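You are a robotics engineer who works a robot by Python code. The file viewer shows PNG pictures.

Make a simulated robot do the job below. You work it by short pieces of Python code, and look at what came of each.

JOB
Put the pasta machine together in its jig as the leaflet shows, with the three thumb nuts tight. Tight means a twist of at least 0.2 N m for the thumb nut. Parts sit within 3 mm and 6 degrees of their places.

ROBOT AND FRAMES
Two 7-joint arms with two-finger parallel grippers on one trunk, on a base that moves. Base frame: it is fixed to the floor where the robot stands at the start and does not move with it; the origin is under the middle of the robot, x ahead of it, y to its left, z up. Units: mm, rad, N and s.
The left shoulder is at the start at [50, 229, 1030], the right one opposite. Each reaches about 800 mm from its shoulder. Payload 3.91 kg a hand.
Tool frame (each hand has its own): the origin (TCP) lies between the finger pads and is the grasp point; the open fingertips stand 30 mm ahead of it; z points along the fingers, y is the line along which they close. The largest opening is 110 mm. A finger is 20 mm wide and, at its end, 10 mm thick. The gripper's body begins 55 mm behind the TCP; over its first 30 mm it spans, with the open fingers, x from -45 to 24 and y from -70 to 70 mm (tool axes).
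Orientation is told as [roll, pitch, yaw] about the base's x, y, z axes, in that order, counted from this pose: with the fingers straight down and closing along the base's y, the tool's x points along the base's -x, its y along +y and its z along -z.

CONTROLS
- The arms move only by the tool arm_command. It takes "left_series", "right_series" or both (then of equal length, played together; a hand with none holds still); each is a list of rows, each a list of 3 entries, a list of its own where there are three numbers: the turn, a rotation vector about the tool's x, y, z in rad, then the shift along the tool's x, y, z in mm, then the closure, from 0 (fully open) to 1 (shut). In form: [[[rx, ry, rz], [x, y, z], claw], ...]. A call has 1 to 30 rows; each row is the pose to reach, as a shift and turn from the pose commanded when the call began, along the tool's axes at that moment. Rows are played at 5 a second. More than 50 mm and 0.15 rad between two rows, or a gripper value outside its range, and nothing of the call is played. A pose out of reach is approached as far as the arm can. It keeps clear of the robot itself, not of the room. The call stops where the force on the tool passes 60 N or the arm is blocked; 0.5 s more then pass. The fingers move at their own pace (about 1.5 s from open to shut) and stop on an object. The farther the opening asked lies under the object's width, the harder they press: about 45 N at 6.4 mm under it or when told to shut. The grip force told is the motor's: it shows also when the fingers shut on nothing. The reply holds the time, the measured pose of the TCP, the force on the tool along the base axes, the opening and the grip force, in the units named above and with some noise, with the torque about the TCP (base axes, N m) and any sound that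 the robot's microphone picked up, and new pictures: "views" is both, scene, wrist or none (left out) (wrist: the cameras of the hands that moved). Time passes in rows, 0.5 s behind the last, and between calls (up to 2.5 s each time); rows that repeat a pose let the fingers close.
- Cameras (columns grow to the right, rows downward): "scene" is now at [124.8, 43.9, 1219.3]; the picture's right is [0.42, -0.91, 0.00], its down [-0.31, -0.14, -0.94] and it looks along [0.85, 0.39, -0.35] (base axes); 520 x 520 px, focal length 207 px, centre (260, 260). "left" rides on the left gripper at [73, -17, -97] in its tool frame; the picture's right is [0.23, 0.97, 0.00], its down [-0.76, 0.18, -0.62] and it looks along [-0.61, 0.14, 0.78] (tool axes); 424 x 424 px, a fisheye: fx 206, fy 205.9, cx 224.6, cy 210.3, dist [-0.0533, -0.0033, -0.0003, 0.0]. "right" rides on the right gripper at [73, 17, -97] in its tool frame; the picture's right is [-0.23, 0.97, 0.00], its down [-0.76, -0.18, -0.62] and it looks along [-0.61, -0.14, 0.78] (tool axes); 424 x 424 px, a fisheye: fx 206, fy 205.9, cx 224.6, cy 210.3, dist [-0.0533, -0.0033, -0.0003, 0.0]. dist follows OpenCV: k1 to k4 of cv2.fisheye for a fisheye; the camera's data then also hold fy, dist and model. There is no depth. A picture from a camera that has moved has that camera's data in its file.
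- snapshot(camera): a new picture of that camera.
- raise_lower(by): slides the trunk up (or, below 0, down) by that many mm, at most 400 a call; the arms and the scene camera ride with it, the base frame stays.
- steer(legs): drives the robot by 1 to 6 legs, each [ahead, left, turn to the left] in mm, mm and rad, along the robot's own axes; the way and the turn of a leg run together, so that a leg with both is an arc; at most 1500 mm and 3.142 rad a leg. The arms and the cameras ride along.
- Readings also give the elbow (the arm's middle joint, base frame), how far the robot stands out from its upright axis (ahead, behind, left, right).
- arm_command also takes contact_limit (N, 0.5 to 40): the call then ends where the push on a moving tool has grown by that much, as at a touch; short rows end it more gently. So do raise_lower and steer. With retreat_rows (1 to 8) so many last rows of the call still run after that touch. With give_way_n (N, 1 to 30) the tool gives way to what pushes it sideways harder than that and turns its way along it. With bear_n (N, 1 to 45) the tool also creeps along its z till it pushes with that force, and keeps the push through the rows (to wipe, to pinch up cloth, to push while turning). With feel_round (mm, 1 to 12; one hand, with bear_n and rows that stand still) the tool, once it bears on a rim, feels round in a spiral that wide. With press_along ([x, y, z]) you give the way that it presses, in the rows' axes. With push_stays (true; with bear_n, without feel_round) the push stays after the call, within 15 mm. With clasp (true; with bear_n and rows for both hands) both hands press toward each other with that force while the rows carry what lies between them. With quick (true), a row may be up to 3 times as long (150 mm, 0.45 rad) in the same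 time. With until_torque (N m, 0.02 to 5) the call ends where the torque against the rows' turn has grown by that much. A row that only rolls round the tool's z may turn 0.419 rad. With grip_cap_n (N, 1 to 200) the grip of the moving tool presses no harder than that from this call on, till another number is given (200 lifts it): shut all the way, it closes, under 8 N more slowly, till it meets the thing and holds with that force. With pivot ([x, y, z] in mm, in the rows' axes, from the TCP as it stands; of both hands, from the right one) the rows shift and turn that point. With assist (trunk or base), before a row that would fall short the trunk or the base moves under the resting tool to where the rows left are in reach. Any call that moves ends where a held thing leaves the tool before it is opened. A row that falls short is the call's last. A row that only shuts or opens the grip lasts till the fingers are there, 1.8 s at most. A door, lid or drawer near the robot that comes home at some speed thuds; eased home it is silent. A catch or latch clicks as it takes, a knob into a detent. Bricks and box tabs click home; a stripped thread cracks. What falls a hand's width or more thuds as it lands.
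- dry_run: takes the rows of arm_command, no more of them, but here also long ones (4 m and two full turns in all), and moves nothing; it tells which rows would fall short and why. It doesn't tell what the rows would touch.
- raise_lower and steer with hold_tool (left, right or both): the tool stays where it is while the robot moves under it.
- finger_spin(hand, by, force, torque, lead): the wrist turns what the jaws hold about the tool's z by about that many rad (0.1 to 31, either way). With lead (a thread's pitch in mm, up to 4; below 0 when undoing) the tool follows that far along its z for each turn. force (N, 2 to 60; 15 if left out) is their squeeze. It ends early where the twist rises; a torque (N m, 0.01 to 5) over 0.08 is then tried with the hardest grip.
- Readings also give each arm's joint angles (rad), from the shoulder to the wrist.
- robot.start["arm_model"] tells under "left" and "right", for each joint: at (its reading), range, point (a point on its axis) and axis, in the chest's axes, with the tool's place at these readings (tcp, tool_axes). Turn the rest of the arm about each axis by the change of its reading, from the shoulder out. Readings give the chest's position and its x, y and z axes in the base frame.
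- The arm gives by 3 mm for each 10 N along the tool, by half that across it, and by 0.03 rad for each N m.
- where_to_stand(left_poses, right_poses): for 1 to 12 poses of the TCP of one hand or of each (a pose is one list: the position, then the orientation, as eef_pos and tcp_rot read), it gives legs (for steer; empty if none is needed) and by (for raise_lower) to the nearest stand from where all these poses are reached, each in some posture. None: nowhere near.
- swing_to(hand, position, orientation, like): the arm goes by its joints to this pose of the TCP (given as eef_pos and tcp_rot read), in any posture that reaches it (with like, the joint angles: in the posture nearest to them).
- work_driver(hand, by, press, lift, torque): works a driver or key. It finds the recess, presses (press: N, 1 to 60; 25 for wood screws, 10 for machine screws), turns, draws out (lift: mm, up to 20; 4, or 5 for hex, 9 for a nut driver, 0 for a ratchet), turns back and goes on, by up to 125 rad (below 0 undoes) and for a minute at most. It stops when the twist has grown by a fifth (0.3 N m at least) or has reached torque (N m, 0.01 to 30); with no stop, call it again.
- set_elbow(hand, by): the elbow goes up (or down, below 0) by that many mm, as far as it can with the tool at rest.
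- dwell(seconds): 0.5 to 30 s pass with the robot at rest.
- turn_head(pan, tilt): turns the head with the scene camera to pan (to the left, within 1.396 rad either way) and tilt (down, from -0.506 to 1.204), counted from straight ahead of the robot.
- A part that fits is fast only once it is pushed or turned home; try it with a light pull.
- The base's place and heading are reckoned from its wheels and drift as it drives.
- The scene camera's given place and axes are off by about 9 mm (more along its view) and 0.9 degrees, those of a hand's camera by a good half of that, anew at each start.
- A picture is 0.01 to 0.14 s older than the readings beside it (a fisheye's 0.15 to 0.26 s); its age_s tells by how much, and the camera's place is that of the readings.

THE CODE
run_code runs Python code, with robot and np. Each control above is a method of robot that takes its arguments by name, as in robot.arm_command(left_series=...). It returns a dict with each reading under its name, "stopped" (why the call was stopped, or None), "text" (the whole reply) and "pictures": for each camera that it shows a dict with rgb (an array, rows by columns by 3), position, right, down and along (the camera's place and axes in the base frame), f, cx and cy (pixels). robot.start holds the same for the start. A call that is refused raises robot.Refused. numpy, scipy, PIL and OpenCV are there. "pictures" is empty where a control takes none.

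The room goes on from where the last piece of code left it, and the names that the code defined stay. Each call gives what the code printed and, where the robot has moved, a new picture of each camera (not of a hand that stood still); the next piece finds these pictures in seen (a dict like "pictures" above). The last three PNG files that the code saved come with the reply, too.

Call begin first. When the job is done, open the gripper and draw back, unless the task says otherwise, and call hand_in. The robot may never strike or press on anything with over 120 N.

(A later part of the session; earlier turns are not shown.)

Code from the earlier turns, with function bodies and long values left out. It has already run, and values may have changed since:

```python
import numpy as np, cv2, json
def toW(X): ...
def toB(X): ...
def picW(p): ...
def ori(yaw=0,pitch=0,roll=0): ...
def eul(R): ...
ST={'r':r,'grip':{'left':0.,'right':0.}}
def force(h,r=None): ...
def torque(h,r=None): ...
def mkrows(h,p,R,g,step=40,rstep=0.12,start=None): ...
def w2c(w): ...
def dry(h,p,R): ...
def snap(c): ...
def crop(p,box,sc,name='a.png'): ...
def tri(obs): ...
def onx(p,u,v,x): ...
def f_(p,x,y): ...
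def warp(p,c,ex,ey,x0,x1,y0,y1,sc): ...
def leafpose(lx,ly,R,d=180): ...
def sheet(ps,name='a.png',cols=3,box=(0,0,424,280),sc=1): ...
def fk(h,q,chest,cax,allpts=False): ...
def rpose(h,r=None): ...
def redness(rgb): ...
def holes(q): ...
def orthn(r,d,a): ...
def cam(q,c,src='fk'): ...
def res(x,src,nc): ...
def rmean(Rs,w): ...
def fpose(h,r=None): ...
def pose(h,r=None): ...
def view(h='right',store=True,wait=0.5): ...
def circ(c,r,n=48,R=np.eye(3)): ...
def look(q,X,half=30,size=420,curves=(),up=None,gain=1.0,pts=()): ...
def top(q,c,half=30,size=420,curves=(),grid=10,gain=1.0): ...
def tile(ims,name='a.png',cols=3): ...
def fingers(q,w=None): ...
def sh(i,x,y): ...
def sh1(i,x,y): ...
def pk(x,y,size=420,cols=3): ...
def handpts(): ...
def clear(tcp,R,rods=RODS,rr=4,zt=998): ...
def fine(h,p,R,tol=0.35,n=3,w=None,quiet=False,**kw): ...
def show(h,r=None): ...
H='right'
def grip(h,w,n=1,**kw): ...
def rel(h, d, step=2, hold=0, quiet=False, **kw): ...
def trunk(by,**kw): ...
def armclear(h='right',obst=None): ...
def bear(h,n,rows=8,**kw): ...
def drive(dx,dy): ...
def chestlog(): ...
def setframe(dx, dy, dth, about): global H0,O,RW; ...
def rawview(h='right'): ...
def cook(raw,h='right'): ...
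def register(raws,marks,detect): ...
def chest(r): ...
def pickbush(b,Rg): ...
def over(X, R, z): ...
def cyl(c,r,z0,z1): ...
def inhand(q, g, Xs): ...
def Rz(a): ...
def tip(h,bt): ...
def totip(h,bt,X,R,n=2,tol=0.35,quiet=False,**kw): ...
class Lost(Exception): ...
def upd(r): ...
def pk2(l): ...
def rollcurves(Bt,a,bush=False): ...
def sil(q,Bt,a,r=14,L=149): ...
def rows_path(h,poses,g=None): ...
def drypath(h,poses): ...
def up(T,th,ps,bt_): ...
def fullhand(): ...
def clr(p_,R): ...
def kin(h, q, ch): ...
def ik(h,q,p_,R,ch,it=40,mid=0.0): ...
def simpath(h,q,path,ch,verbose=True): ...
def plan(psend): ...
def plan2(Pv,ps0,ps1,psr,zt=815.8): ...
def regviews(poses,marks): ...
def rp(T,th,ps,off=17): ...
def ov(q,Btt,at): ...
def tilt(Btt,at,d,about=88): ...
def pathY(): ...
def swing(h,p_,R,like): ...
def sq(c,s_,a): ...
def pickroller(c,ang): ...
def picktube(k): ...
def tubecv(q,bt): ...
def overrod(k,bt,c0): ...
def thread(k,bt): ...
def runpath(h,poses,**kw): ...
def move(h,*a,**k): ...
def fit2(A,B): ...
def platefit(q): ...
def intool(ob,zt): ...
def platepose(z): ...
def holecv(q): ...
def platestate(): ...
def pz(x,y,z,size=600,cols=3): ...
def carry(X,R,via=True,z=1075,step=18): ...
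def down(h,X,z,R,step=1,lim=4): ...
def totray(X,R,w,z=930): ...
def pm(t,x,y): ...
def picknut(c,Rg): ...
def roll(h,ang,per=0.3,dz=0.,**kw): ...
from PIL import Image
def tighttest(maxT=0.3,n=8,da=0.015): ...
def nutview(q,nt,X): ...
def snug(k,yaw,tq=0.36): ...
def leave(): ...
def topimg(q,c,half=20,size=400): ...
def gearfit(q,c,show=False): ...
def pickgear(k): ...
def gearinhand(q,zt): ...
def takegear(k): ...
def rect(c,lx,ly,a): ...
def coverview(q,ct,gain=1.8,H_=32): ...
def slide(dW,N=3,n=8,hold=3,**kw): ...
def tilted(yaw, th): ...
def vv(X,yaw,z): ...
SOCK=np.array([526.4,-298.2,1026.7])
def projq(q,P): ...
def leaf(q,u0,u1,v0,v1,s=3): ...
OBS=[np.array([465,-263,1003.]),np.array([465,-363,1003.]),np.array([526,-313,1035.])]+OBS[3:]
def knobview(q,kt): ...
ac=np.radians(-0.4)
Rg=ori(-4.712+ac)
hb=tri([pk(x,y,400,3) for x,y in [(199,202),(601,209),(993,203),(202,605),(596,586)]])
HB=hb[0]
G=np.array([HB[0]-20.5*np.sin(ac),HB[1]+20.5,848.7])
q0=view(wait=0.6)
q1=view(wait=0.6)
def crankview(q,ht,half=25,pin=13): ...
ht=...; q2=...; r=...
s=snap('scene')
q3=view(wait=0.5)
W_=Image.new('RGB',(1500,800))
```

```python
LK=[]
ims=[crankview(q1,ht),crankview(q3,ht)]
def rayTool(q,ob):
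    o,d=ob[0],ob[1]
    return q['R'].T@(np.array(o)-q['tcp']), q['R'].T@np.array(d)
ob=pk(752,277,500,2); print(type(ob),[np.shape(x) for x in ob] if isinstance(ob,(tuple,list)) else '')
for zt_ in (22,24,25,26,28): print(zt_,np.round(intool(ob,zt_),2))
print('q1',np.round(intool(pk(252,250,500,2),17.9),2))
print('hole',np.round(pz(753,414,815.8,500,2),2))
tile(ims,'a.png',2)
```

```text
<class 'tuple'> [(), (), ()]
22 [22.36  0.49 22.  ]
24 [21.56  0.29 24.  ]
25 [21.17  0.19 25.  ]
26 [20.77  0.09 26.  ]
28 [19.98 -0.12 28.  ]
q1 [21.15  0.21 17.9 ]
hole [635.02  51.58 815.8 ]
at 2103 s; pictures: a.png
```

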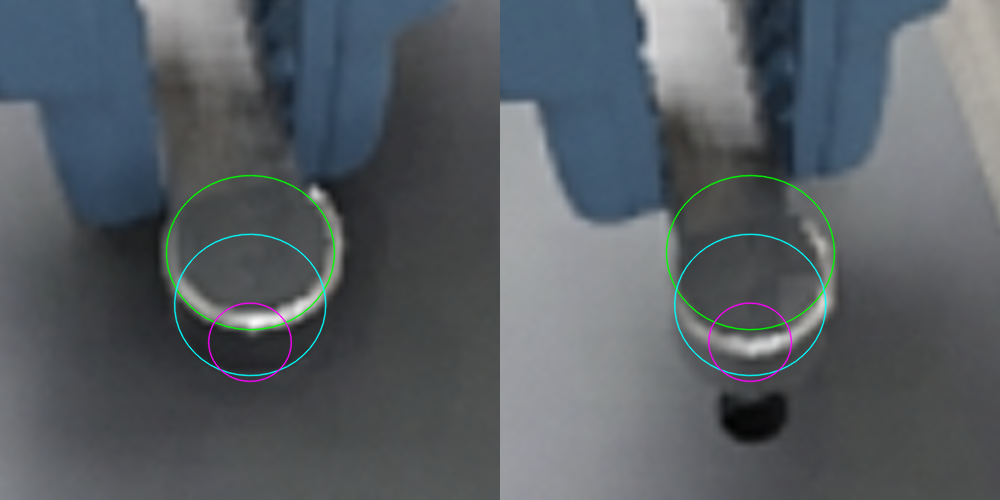

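```python
ht2=np.array([21.2,0.2,25.0])
bt=ht2+[0,0,14.8]
print(tip(H,bt))
totip(H,bt,[634.9,51.6,836.0],Rg,n=3,step=3,tol=0.3,contact_limit=3)
r=rel(H,[0,0,-23],step=1,contact_limit=3)
print(tip(H,bt))
q4=view(wait=0.6)
LK=[]
tile([crankview(q3,ht2),crankview(q4,ht2)],'a.png',2)
```

```text
[634.46512677  52.07404986 853.06230833]
right p [635.7  71.8 875.5] rpy [0.001 0.002 1.566] F [-0.4  0.4 -0.9] T [-0.03  0.01  0.03] w 12.9 gf 45.2 stop None t 2107.0
   tip [635.32  50.49 835.7 ]
Traceback (most recent call last):
  File "code198", line 6, in <module>
    r=rel(H,[0,0,-23],step=1,contact_limit=3)
  File "code35", line 9, in rel
    r=upd(robot.arm_command(**{h+'_series':rows},**kw))
  File "code57", line 5, in upd
    if r.get('stopped') and 'left the tool' in r['stopped']: raise Lost(r['text'])
                                                             ^^^^^^^^^^^^^^^^^^^^^
Lost: clock: 2109.5
left_eef_pos: [643.5, 62.4, 1092.4]
left_tcp_rot: [0.001, 0.001, 2.214]
left_contact_force: [-0.1, -0.2, -0.7]
left_torque: [-0.02, -0.03, 0.05]
left_grip_width: 110.1
left_gripper_force: 0.1
left_joint angles: [0.04, 1.967, 0.276, 2.152, 2.072, -1.6, 0.637]
left_elbow: [664.3, -238.0, 1259.4]
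right_eef_pos: [768.4, 509.1, 868.1]
right_tcp_rot: [0.003, 0.002, -2.496]
right_contact_force: [-0.5, 0.0, -0.5]
right_torque: [0.01, -0.01, 0.04]
right_grip_width: 0.0
right_gripper_force: 34.8
right_joint angles: [1.484, -0.07, -1.747, 0.607, -1.48, 1.403, 2.244]
right_elbow: [1048.8, 416.0, 1104.1]
right joints allow a turn about the tool's z of: [0.698, -5.236]
trunk travel left (down, up): [-357.0, 146.0]
robot x, y, heading: [1113.0, 20.2, 2.209]
stands out: [655.0, 295.0, 586.0, 295.0]
chest position: [1111.5, 18.9, 1138.2]
chest axes: [[-0.5985, 0.8011, 0.0], [-0.8011, -0.5985, 0.0], [0.0, 0.0, 1.0]]
head pan, tilt: [-0.201, 0.698]
stops so far: 1
stopped in row 11 (right hand): the held thing left the tool; the commanded pose is now the measured one
at 2110 s; pictures: scene, right
```

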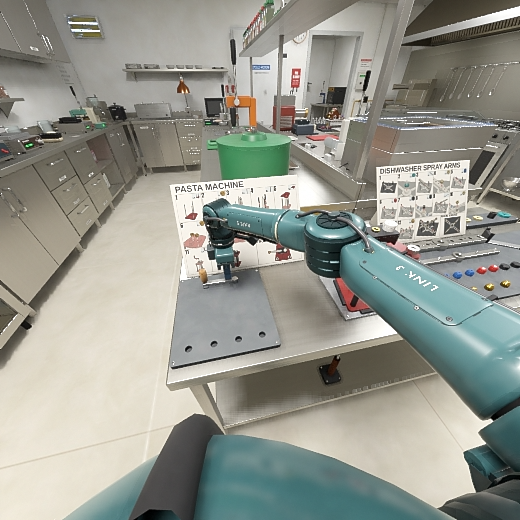

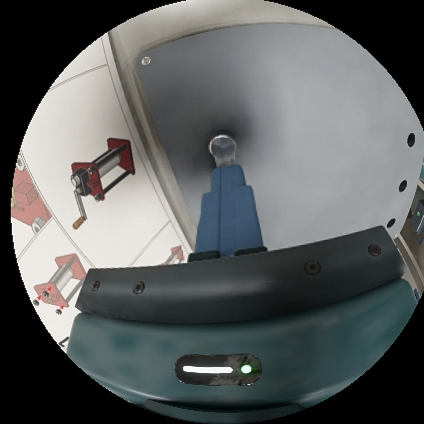

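```python
r=robot.dwell(seconds=0.5); upd(r); show(H,r)
print(ST.keys() if hasattr(ST,'keys') else ST)
grip(H,34,2)
p,R=pose(H)
move(H,[635,72,885],Rg,step=5)
q5=view(wait=0.8)
move(H,[635,150,925],Rg,step=15)
q6=view(wait=0.8)
LK=[]
ims=[top(q5,HB+[0,45,0],60,600,curves=[circ(HB,8.5),rect(HB+[0,46,0],12.8,92,ac)],grid=10),top(q6,HB+[0,45,0],60,600,curves=[circ(HB,8.5),rect(HB+[0,46,0],12.8,92,ac)],grid=10),
     look(q6,[634,143,855],35,600),look(q5,HB,25,600,curves=[circ(HB,8.5)])]
tile(ims,'a.png',2)
```

```text
right p [635.1  72.7 868.6] rpy [0.001 0.    1.567] F [-0.6  0.3 -1. ] T [-0.06 -0.01  0.03] w 0.0 gf 35.2 stop None t 2110.0
dict_keys(['r', 'grip'])
right p [635.1  72.7 868.6] rpy [0.001 0.    1.567] F [-0.4  0.1  0.8] T [-0.04 -0.02 -0.02] w 33.9 gf 0.0 stop None t 2111.2
right p [634.2  71.9 884.8] rpy [0.002 0.001 1.567] F [-0.7  0.9  0.5] T [0.03 0.   0.01] w 33.9 gf 0.1 stop None t 2112.4
right p [633.2 131.2 914.5] rpy [0.001 0.    1.566] F [-0.6  1.3  0. ] T [-0.07 -0.05  0.02] w 33.9 gf 0.1 stop None t 2114.8
    ['right hand out of reach, approached as far as the arm can: row 5 (row 5: the arm is stretched; short by 6.0 mm and 0.0 rad)']
right p [633.2 131.2 914.5] rpy [0.001 0.    1.566] F [-0.6  1.3  0. ] T [-0.07 -0.05  0.02] w 33.9 gf 0.1 stop None t 2114.8
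    ['right hand out of reach, approached as far as the arm can: row 5 (row 5: the arm is stretched; short by 6.0 mm and 0.0 rad)']
Traceback (most recent call last):
  File "code199", line 8, in <module>
    move(H,[635,150,925],Rg,step=15)
    ~~~~^^^^^^^^^^^^^^^^^^^^^^^^^^^^
  File "code108", line 6, in move
    if 'out of reach' in r['text']: show(h);raise RuntimeError('fell short')
                                            ^^^^^^^^^^^^^^^^^^^^^^^^^^^^^^^^
RuntimeError: fell short
at 2115 s; pictures: scene, right
```

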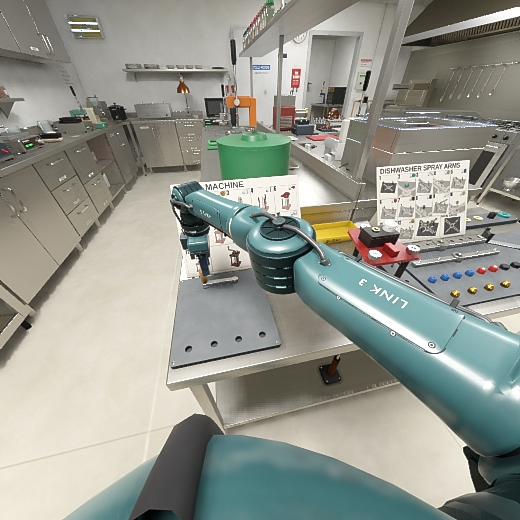

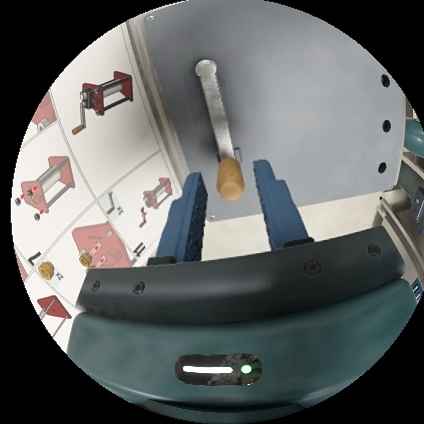

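```python
q6=view(wait=0.8)
LK=[]
ims=[top(q5,HB+[0,45,0],60,600,curves=[circ(HB,8.5),rect(HB+[0,46,0],12.8,92,ac)],grid=10),top(q6,HB+[0,45,0],60,600,curves=[circ(HB,8.5),rect(HB+[0,46,0],12.8,92,ac)],grid=10),
     look(q6,[634,143,855],35,600),look(q5,HB,25,600,curves=[circ(HB,8.5)])]
tile(ims,'a.png',2)
leaf(q6,-230,-110,-120,-20,7).save('b.png')
```

```text
at 2116 s; pictures: scene, a.png, b.png
```

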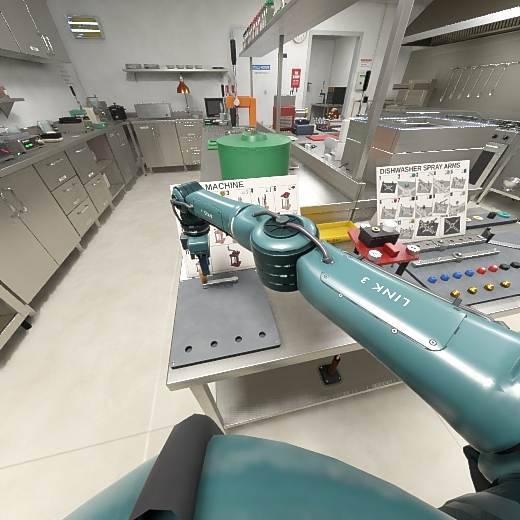

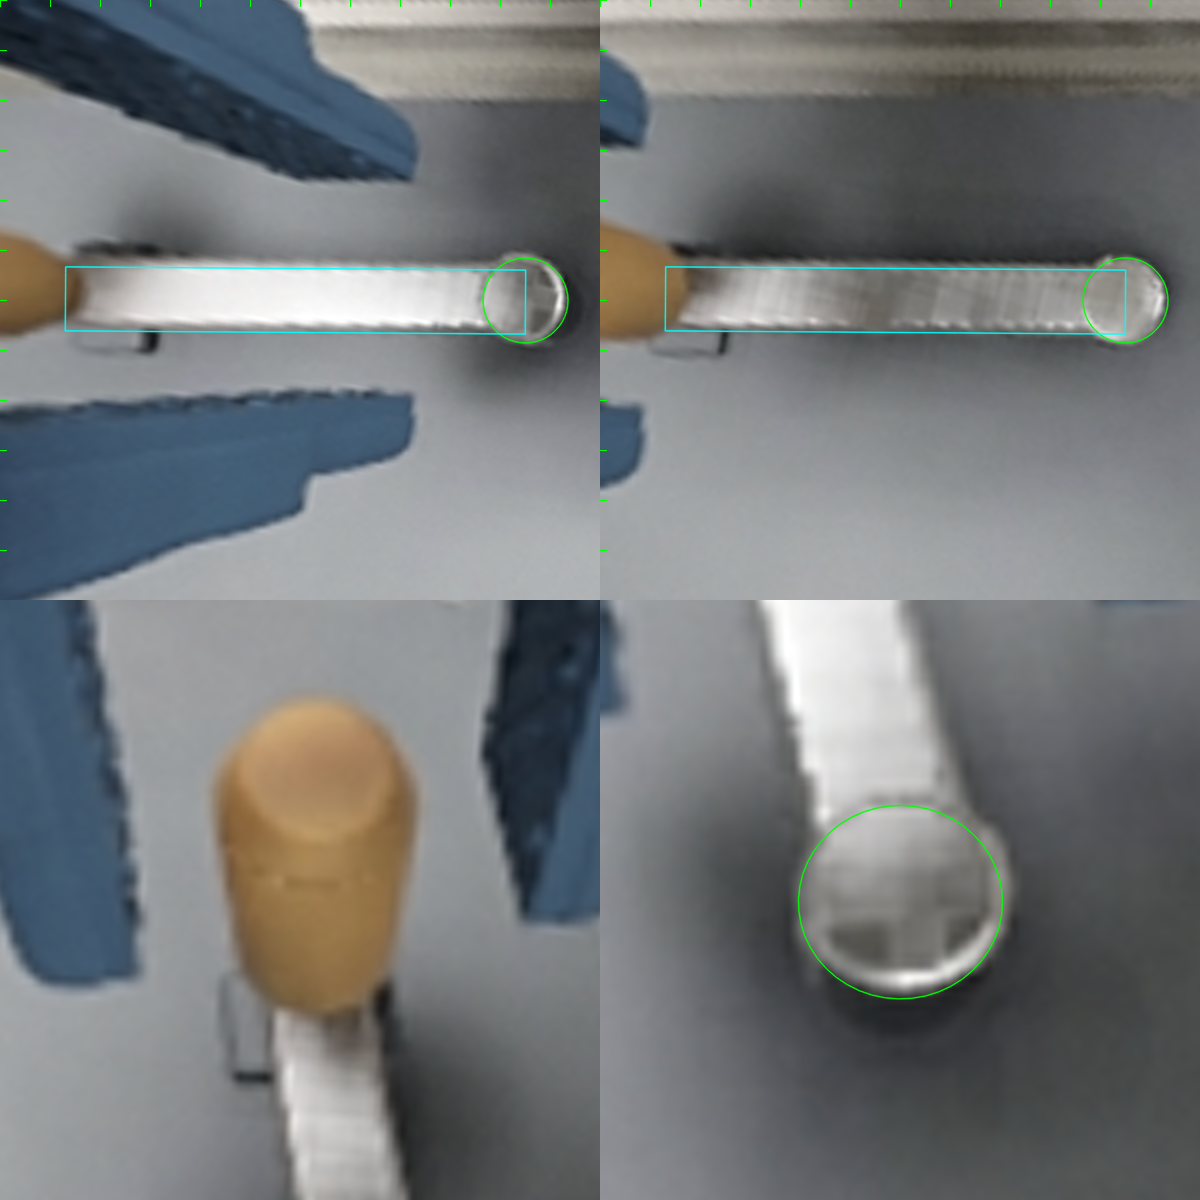

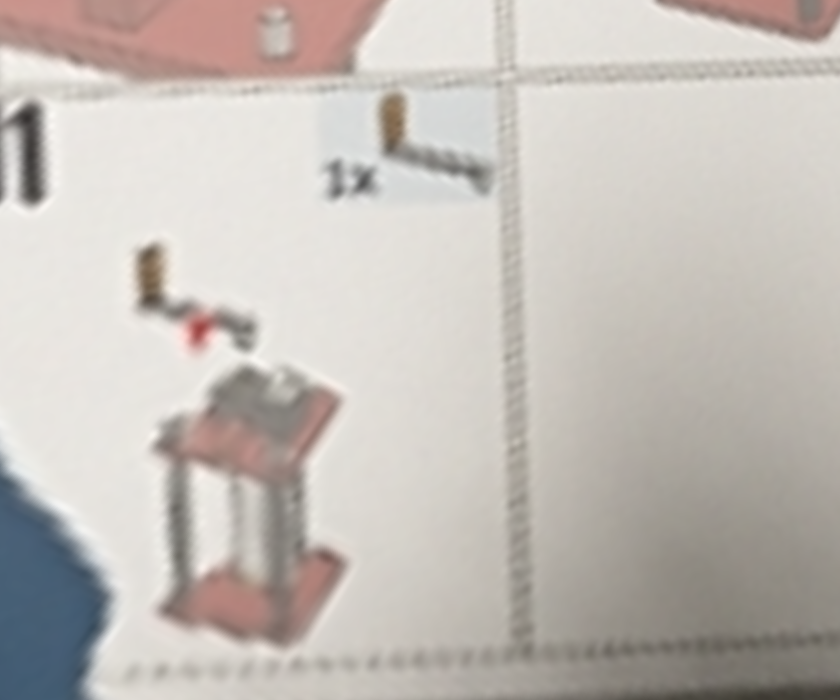

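```python
move(H,[634,72,915],Rg,step=15,quiet=True)
G=np.array([634.9,72.3,847.6])
fine(H,[G[0],G[1],870],Rg,step=8,quiet=True)
r=fine(H,G,Rg,step=3,contact_limit=4,tol=0.3)
grip(H,0,3,grip_cap_n=30)
qs=[view(wait=0.6)]
ht=np.array([21.0,0.2,qs[0]['tcp'][2]-830.6])
for dz in (4,4,4,4):
    r=rel(H,[0,0,dz],step=1)
    qs.append(view(wait=0.5))
LK=[]
tile([crankview(x,ht) for x in qs],'a.png',3)
```

```text
right p [634.7  71.9 847.7] rpy [0.001 0.007 1.564] F [ 0.  -0.1  0.2] T [ 0.   -0.03 -0.02] w 33.9 gf 0.0 stop None t 2124.0
right p [634.7  72.  847.6] rpy [0.001 0.007 1.564] F [0.2 0.2 0.5] T [ 0.03 -0.01  0.  ] w 13.0 gf 28.6 stop None t 2125.6
right p [634.8  71.6 851.2] rpy [0.001 0.01  1.565] F [-0.4 -0.1 -0.1] T [-0.05 -0.02 -0.01] w 13.0 gf 29.4 stop None t 2127.5
right p [634.   72.7 855.4] rpy [0.002 0.007 1.566] F [ 0.6 -0.5 -0.5] T [-0.01 -0.02  0.01] w 13.0 gf 29.3 stop None t 2129.0
right p [634.4  71.7 859.9] rpy [0.001 0.008 1.565] F [0.4 0.7 0.5] T [-0.01 -0.01  0.  ] w 13.0 gf 29.9 stop None t 2130.8
right p [634.1  71.4 863.4] rpy [0.001 0.009 1.565] F [-0.2 -0.1  0. ] T [-0.08 -0.03  0.01] w 13.0 gf 29.4 stop None t 2132.6
at 2133 s; pictures: scene, right, a.png
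```

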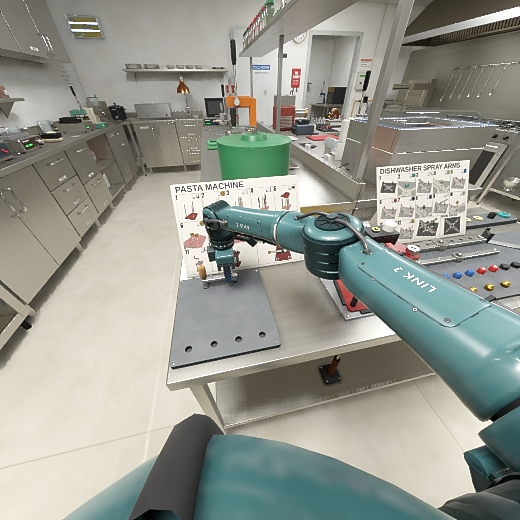

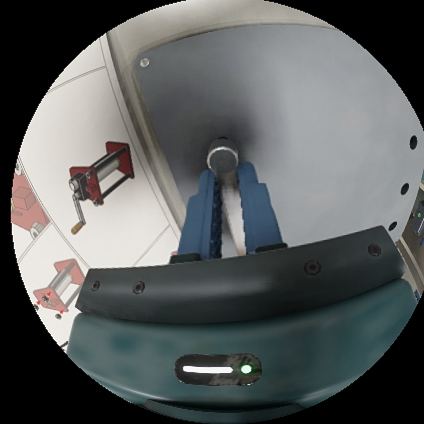

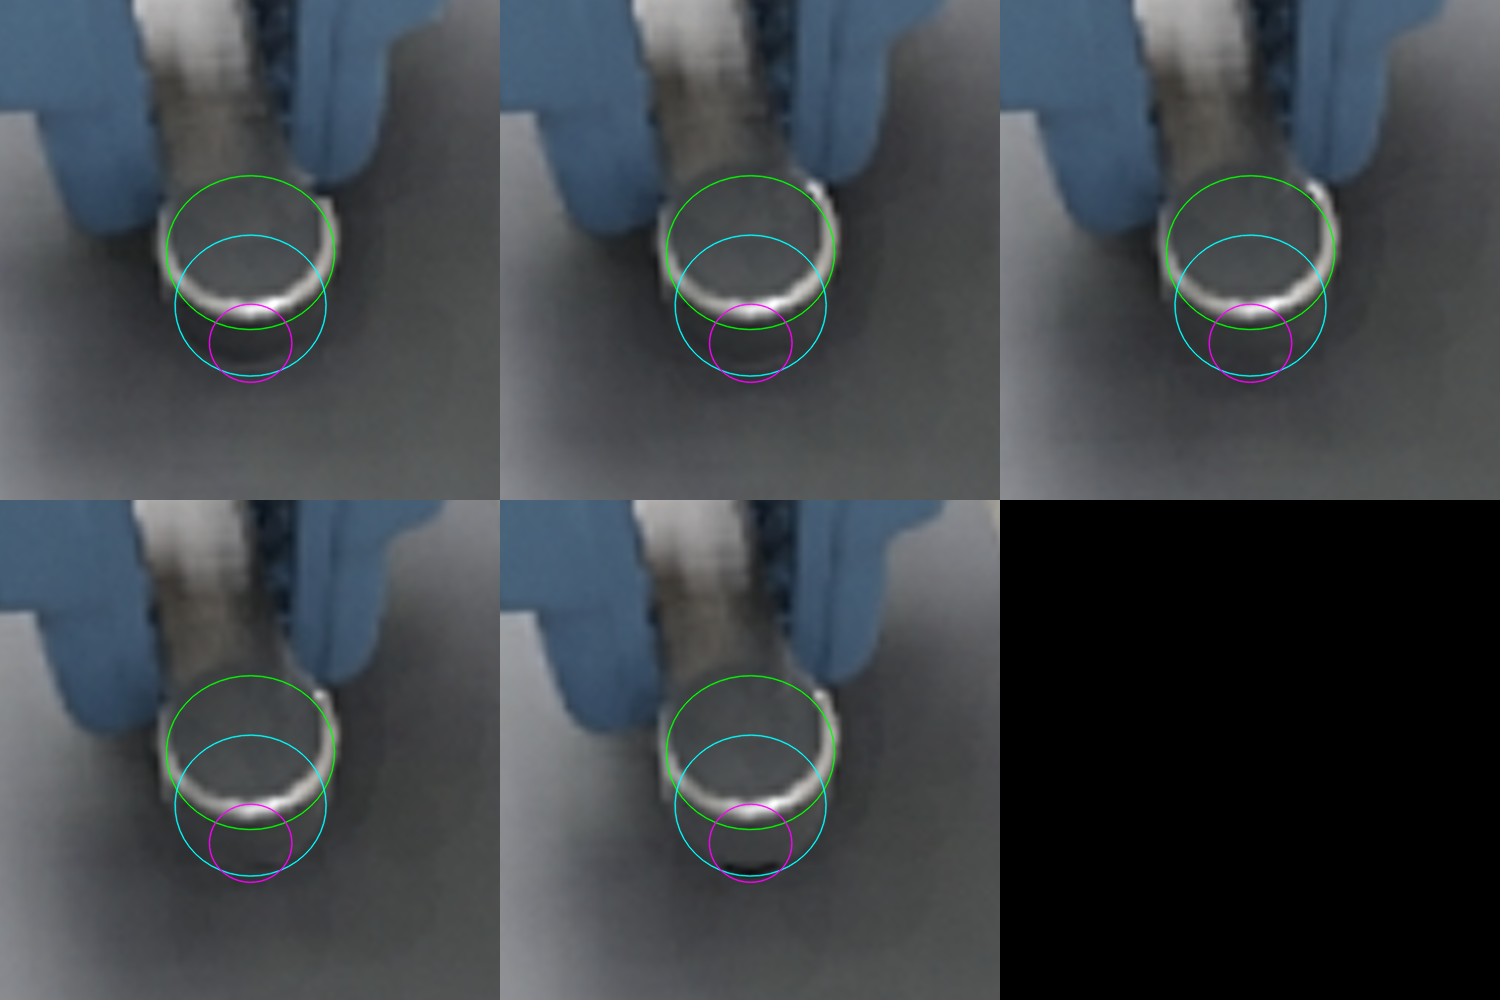

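```python
LK=[]; crankview(qs[-1],ht); htn=np.array(intool(pk(249,238,500,1),ht[2])); print(htn)
ht=htn.copy()
qs=[qs[-1]]
rel(H,[0,0,6],step=3,quiet=True)
for i in range(2):
    rel(H,[0,0,24],step=8,quiet=True); rel(H,[0,0,-24],step=8)
    qs.append(view(wait=0.5))
LK=[]
tile([crankview(x,ht) for x in qs],'a.png',3)
```

```text
[19.69863943 -0.02918457 16.57895989]
right p [634.8  71.7 868.6] rpy [0.002 0.009 1.566] F [ 0.3  0.4 -0.7] T [-0.03 -0.01  0.01] w 13.0 gf 29.7 stop None t 2136.1
right p [634.9  71.5 869.8] rpy [0.    0.008 1.566] F [-0.3 -0.7 -0.4] T [-0.05  0.    0.03] w 13.0 gf 29.4 stop None t 2138.8
at 2139 s; pictures: scene, right, a.png
```

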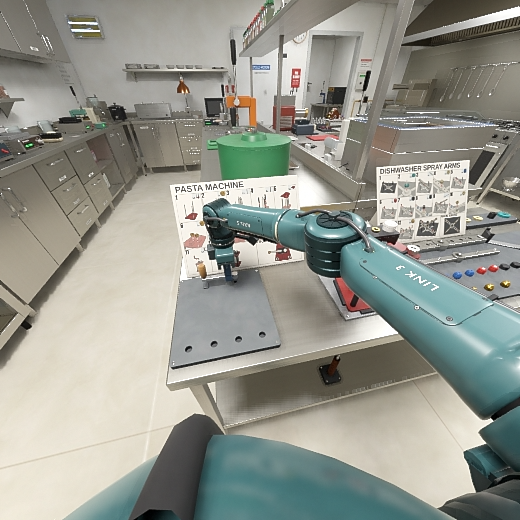

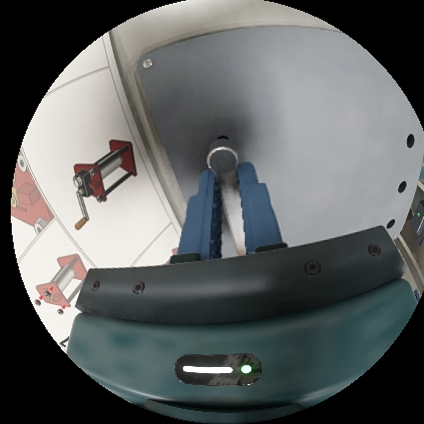

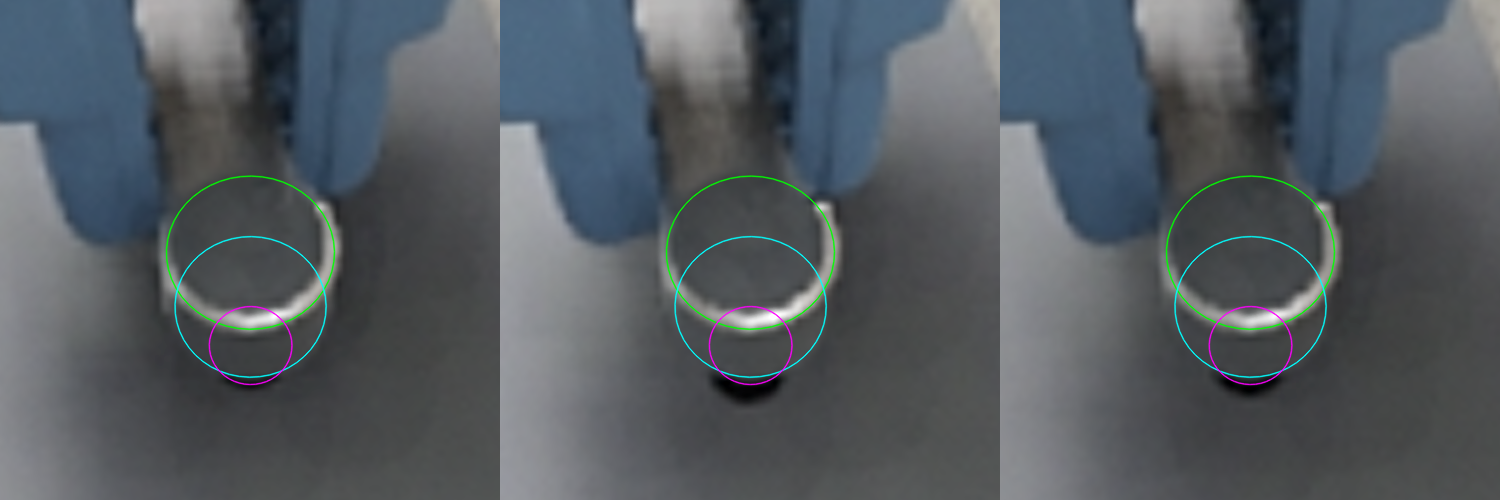

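```python
Rp=ori(-4.712+np.radians(-0.7),0.005)
tgt=SOCK+[0,19.7,0]
P=[(np.array([600,40,885.]),Rg),(np.array([560,-90,900.]),Rg),(np.array([540,-120,1000.]),Rp),(np.array([530,-160,1095.]),Rp),(np.array([tgt[0],tgt[1]+22,1095.]),Rp)]
t=drypath(H,P); print(t)
if 'every row' in t:
    runpath(H,P[:2],step=14,rstep=0.08); armclear(obst=OBS[:3])
    runpath(H,P[2:],step=14,rstep=0.08); armclear(obst=OBS[:3])
    move(H,[tgt[0],tgt[1]+14,1084],Rp,step=5)
    q=view(wait=0.8)
    LK=[]
    tile([crankview(q,ht),look(q,SOCK,25,500,curves=[circ(SOCK,8.9),circ(SOCK,5.2)])],'a.png',2)
```

```text
every row is in reach
right p [559.6 -89.9 900.2] rpy [0.001 0.002 1.567] F [-0.6  0.1 -1.1] T [-0.04  0.    0.01] w 13.0 gf 29.5 stop None t 2142.5
elbow [ 348. -297. 1143.] wrist [ 559.  -89. 1091.] dist [133, 185, 162]
right p [ 524.9 -257.2 1093.9] rpy [-0.003  0.002  1.556] F [ 0.   0.  -0.8] T [-0.03 -0.03  0.01] w 13.0 gf 29.3 stop None t 2147.7
elbow [ 261. -380. 1206.] wrist [ 524. -257. 1285.] dist [258, 257, 241]
right p [ 526.4 -263.8 1084.6] rpy [-0.002  0.002  1.556] F [-0.   0.1 -0.4] T [-0.02 -0.01  0.01] w 13.0 gf 29.5 stop None t 2148.8
at 2150 s; pictures: scene, right, a.png
```

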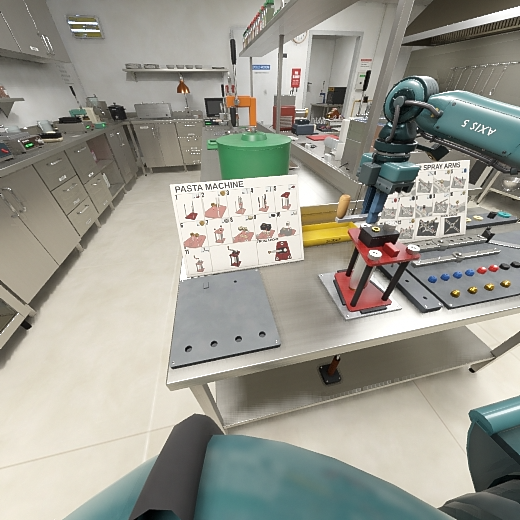

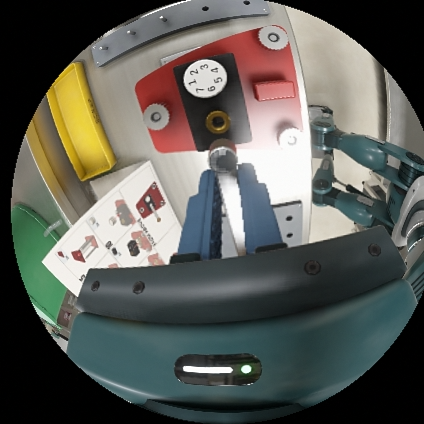

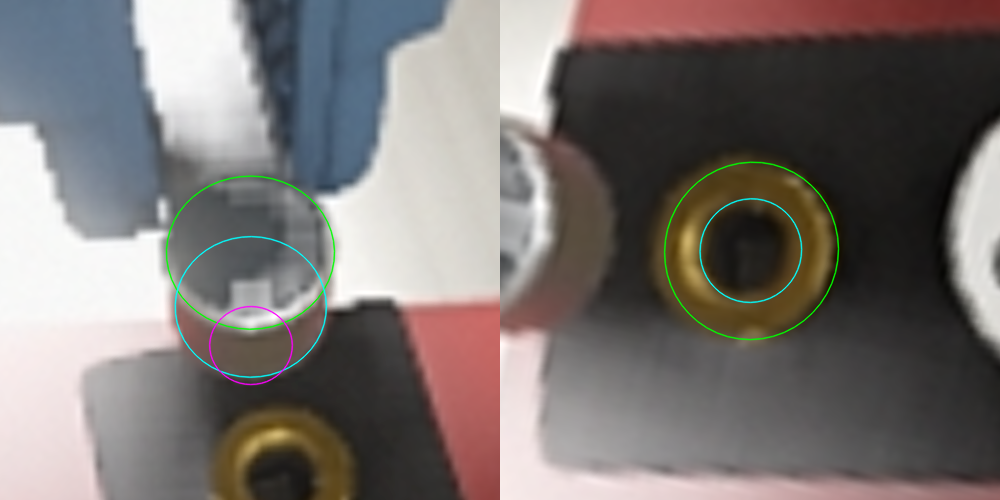

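```python
bt=ht+[0,0,14.8]
X=np.array([526.4,-297.8,1026.7])
move(H,[X[0],X[1]+19.7,1084],Rp,step=5,quiet=True)
totip(H,bt,X+[0,0,17],Rp,n=4,tol=0.3,step=3,contact_limit=2.5)
r=rel(H,[0,0,-9],step=0.75,contact_limit=2.5)
print(tip(H,bt))
q=view(wait=0.6)
LK=[]
tile([crankview(q,ht),look(q,SOCK,25,500,curves=[circ(SOCK,8.9),circ(SOCK,5.2)])],'a.png',2)
```

```text
right p [ 526.8 -278.6 1075.3] rpy [-0.001  0.006  1.557] F [-0.4 -0.3 -0.8] T [ 0.03 -0.03 -0.01] w 13.0 gf 28.9 stop None t 2154.1
   tip [ 526.55 -298.5  1044.08]
right p [ 527.4 -278.4 1067.3] rpy [0.001 0.003 1.555] F [-2.7  0.7 -2.7] T [ 0.    0.1  -0.03] w 13.0 gf 29.4 stop stopped in row 13 (right hand): the force on the tool changed by as much as was asked; the commanded pose now lies on the row's line, as far along as the tool got t 2157.4
    ["stopped in row 13 (right hand): the force on the tool changed by as much as was asked; the commanded pose now lies on the row's line, as far along as the tool got"]
[ 527.05116031 -298.22059451 1035.93932111]
at 2158 s; pictures: scene, right, a.png
```

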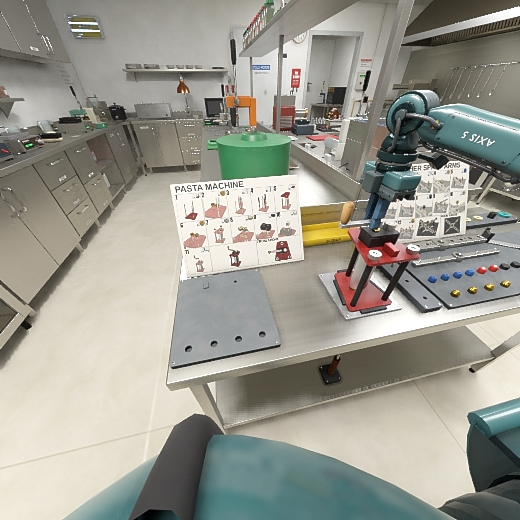

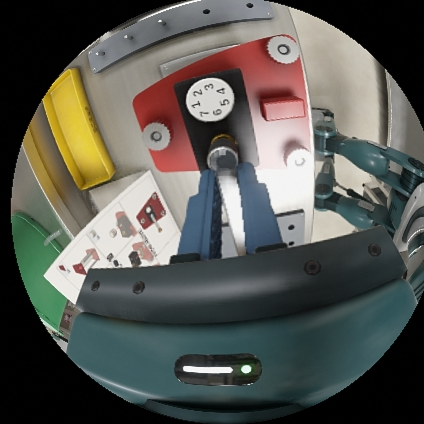

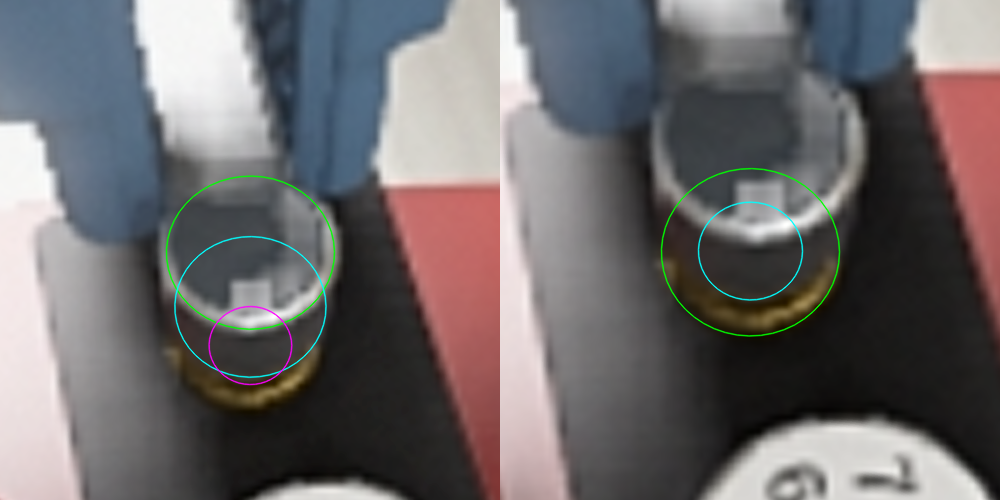

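```python
r=rel(H,[-0.8,0.2,0],step=0.4,hold=2)
for i in range(4):
    z=tip(H,bt)[2]
    if z<1027.5: break
    r=rel(H,[0,0,-(z-1025.0)],step=0.75,contact_limit=3.5)
    print(tip(H,bt).round(1),force(H).round(1))
    if 'snap' in r['text']: break
    F=force(H)
    if np.linalg.norm(F[:2])>1.5: rel(H,[0.2*F[0],0.2*F[1],0],step=0.4,hold=2)
    elif r['stopped']: break
q=view(wait=0.6)
LK=[]
tile([crankview(q,ht),look(q,SOCK,25,500,curves=[circ(SOCK,8.9),circ(SOCK,5.2)])],'a.png',2)
```

```text
right p [ 527.  -278.5 1067.3] rpy [-0.001  0.001  1.558] F [-0.6  2.1 -0.6] T [ 0.04  0.03 -0.01] w 13.0 gf 29.6 stop None t 2159.0
['heard: snap']
right p [ 526.7 -278.3 1058.6] rpy [-0.001  0.004  1.557] F [ 0.2  3.7 -0.1] T [-0.04 -0.01 -0.01] w 13.0 gf 29.6 stop stopped in row 15 (right hand): the force on the tool changed by as much as was asked; the commanded pose now lies on the row's line, as far along as the tool got t 2162.4
    ['heard: snap', "stopped in row 15 (right hand): the force on the tool changed by as much as was asked; the commanded pose now lies on the row's line, as far along as the tool got"]
[ 526.5 -298.1 1027.3] [ 0.2  3.7 -0.1]
at 2163 s; pictures: scene, right, a.png
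```

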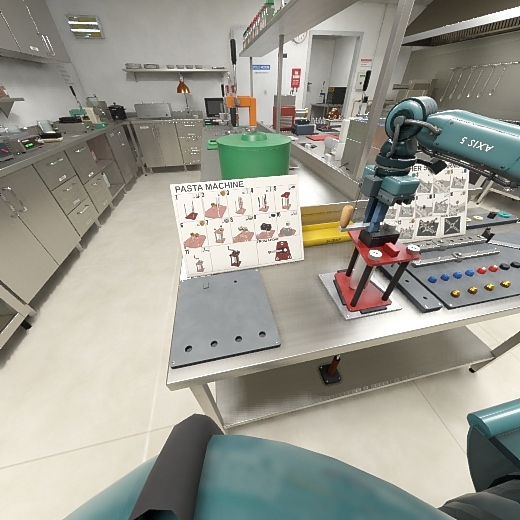

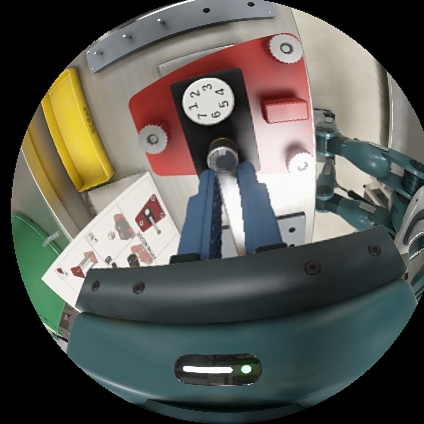

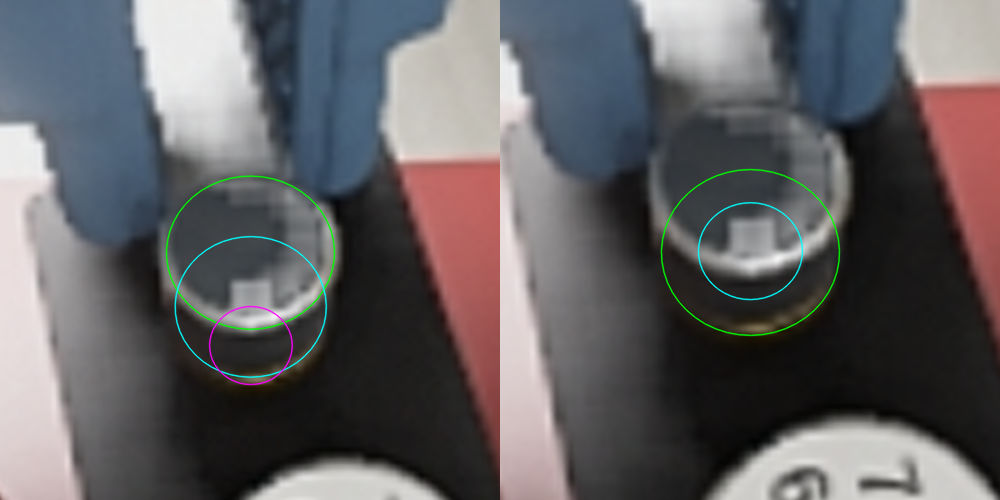

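```python
rel(H,[0,0.6,0],step=0.3,hold=1)
z0=pose(H)[0][2]
for i in range(5):
    r=rel(H,[0,0,0.7],step=0.35,hold=3)
    if force(H)[2]<-3.5 or pose(H)[0][2]-z0>1.5: break
rel(H,[0,0,-1.0],step=0.5,hold=1)
grip(H,32,3)
r=rel(H,[0,0,30],step=5,contact_limit=4)
p,R=pose(H)
move(H,[p[0],p[1],1140],R,step=12)
q=view(wait=0.8)
LK=[]
tile([look(q,[526,-275,1040],90,900)],'a.png',1)
```

```text
right p [ 526.8 -278.1 1059. ] rpy [-0.002  0.004  1.557] F [1.4 2.3 0.7] T [-0.01 -0.    0.01] w 13.0 gf 29.1 stop None t 2163.7
right p [ 526.7 -277.9 1058.9] rpy [-0.001  0.004  1.557] F [-0.5  0.1 -2.4] T [-0.01 -0.02  0.02] w 13.0 gf 29.4 stop None t 2164.8
right p [ 526.5 -277.6 1058.8] rpy [0.    0.003 1.557] F [-1.5  1.  -5.6] T [ 0.02 -0.    0.01] w 13.0 gf 30.2 stop None t 2165.9
right p [ 526.7 -277.9 1059. ] rpy [-0.001  0.004  1.557] F [-0.3  0.3 -2.2] T [0.04 0.01 0.02] w 13.0 gf 30.1 stop None t 2166.6
right p [ 526.7 -277.9 1059.1] rpy [-0.001  0.004  1.557] F [ 0.3  0.3 -0.1] T [ 0.   -0.01 -0.03] w 32.0 gf 0.1 stop None t 2167.8
right p [ 526.6 -278.5 1089.5] rpy [-0.     0.005  1.556] F [ 0.4 -0.1  0.9] T [-0.01 -0.03  0.  ] w 32.0 gf 0.1 stop None t 2169.6
right p [ 527.1 -277.6 1139.2] rpy [-0.002  0.005  1.556] F [-0.5  0.4 -0.2] T [0.01 0.   0.02] w 32.0 gf 0.0 stop None t 2171.1
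at 2172 s; pictures: scene, right, a.png
```

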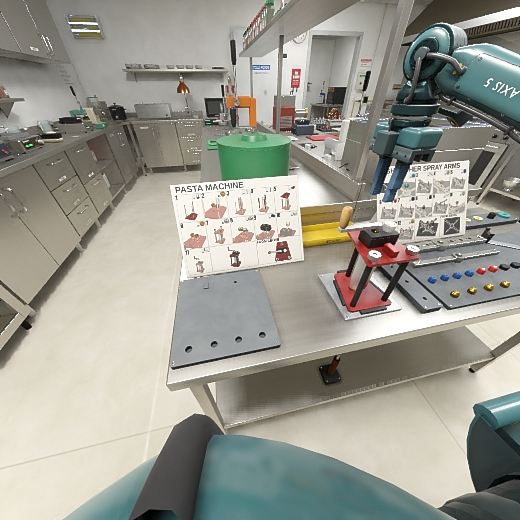

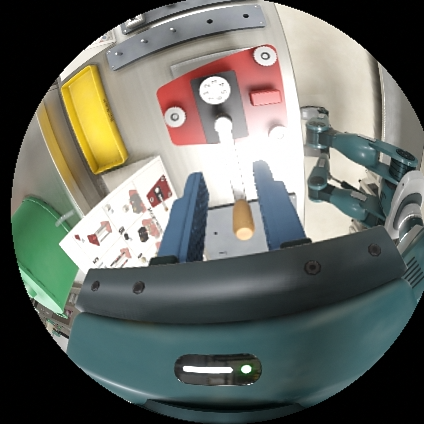

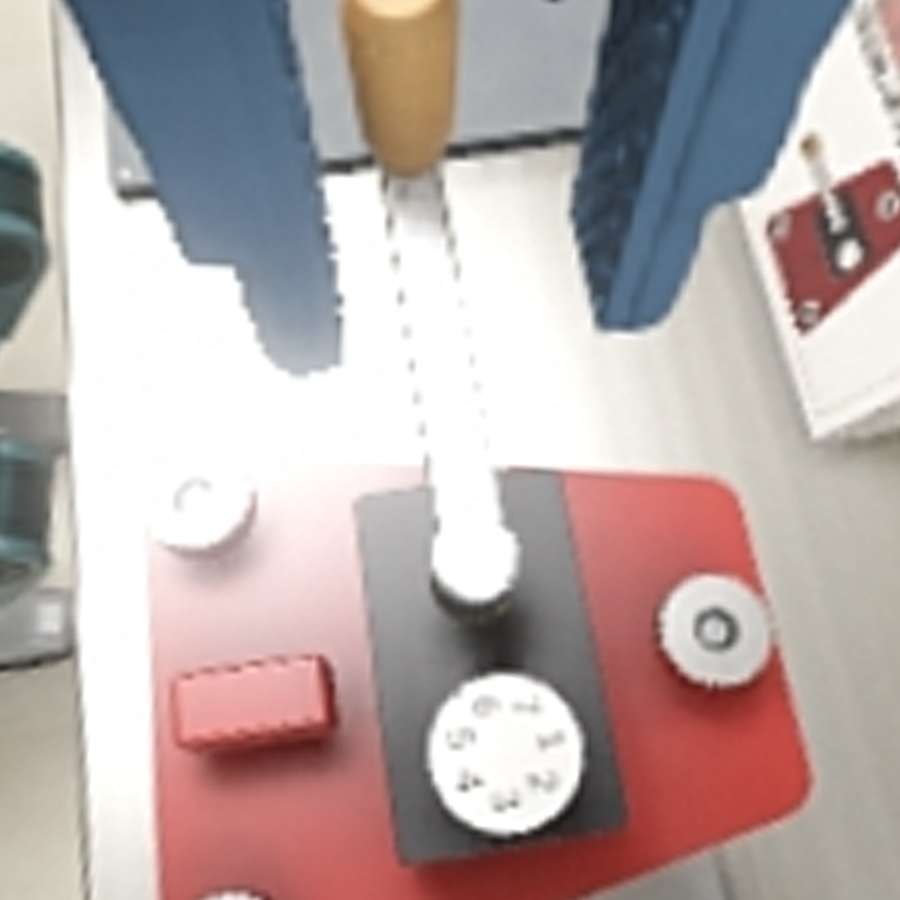

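```python
Rk=ori(-4.712)
move(H,[526,-336,1140],Rk,w=44,step=15,quiet=True)
fine(H,[525.8,-334.0,1080],Rk,step=12,quiet=True)
r=fine(H,[525.8,-334.0,1055.5],Rk,step=3,contact_limit=4,tol=0.4)
grip(H,0,3,grip_cap_n=30)
z0=pose(H)[0][2]
for i in range(6):
    r=rel(H,[0,0,0.6],step=0.3,hold=3)
    if force(H)[2]<-3.5 or pose(H)[0][2]-z0>1.5: break
rel(H,[0,0,-1.2],step=0.6,hold=1)
grip(H,44,3)
rel(H,[0,0,30],step=6,quiet=True)
move(H,[526,-334,1140],Rk,step=15,quiet=True)
move(H,[526,-350,1140],ori(-3.1),rstep=0.14,quiet=True)
Rv=ori(-1.571)
move(H,over(np.array([526,-285,1030.]),Rv,1140),Rv,rstep=0.14)
q=view(wait=0.8)
LK=[]
hub=[526.4,-298.1,1041.6]
tile([top(q,[520,-285,1041],110,1000,curves=[circ(hub,8.6),rect([526.4+46*np.sin(0.012),-298.1+46,1041],14,92,-0.012),circ([525.8,-334,1038],13.6)],grid=0,gain=0.85)],'a.png',1)
```

```text
right p [ 525.  -333.6 1056.6] rpy [-0.001  0.003  1.574] F [-0.5  0.8  0.4] T [-0.04  0.02 -0.03] w 44.2 gf 0.1 stop None t 2180.3
['heard: pop']
right p [ 525.5 -333.5 1056.5] rpy [0.005 0.    1.574] F [-0.4 -0.8  0.5] T [0.01 0.03 0.01] w 27.2 gf 26.1 stop None t 2181.9
    ['heard: pop']
right p [ 525.5 -333.5 1056.5] rpy [0.005 0.    1.574] F [ 0.5 -0.4  0.6] T [-0.    0.03 -0.01] w 27.2 gf 26.4 stop None t 2183.0
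right p [ 525.6 -334.  1057. ] rpy [0.004 0.003 1.574] F [ 0.2  0.2 -1.4] T [-0.06 -0.03  0.01] w 27.2 gf 26.8 stop None t 2184.3
right p [ 525.8 -333.2 1058.1] rpy [0.004 0.003 1.572] F [-1.   0.  -0.2] T [-0.08 -0.   -0.02] w 27.2 gf 26.2 stop None t 2185.6
right p [ 526.3 -333.2 1057. ] rpy [ 0.004 -0.     1.573] F [-0.9  0.  -0.1] T [-0.04  0.03  0.01] w 27.2 gf 26.4 stop None t 2186.3
right p [ 525.6 -333.  1056.1] rpy [0.005 0.    1.574] F [ 0.3 -0.4  0.3] T [ 0.01  0.   -0.02] w 44.0 gf 0.0 stop None t 2187.3
right p [ 514.1 -354.1 1141.1] rpy [ 0.003  0.005 -1.57 ] F [-0.1 -1.2 -0.1] T [ 0.02 -0.   -0.01] w 44.0 gf 0.0 stop None t 2195.5
at 2196 s; pictures: scene, right, a.png
```

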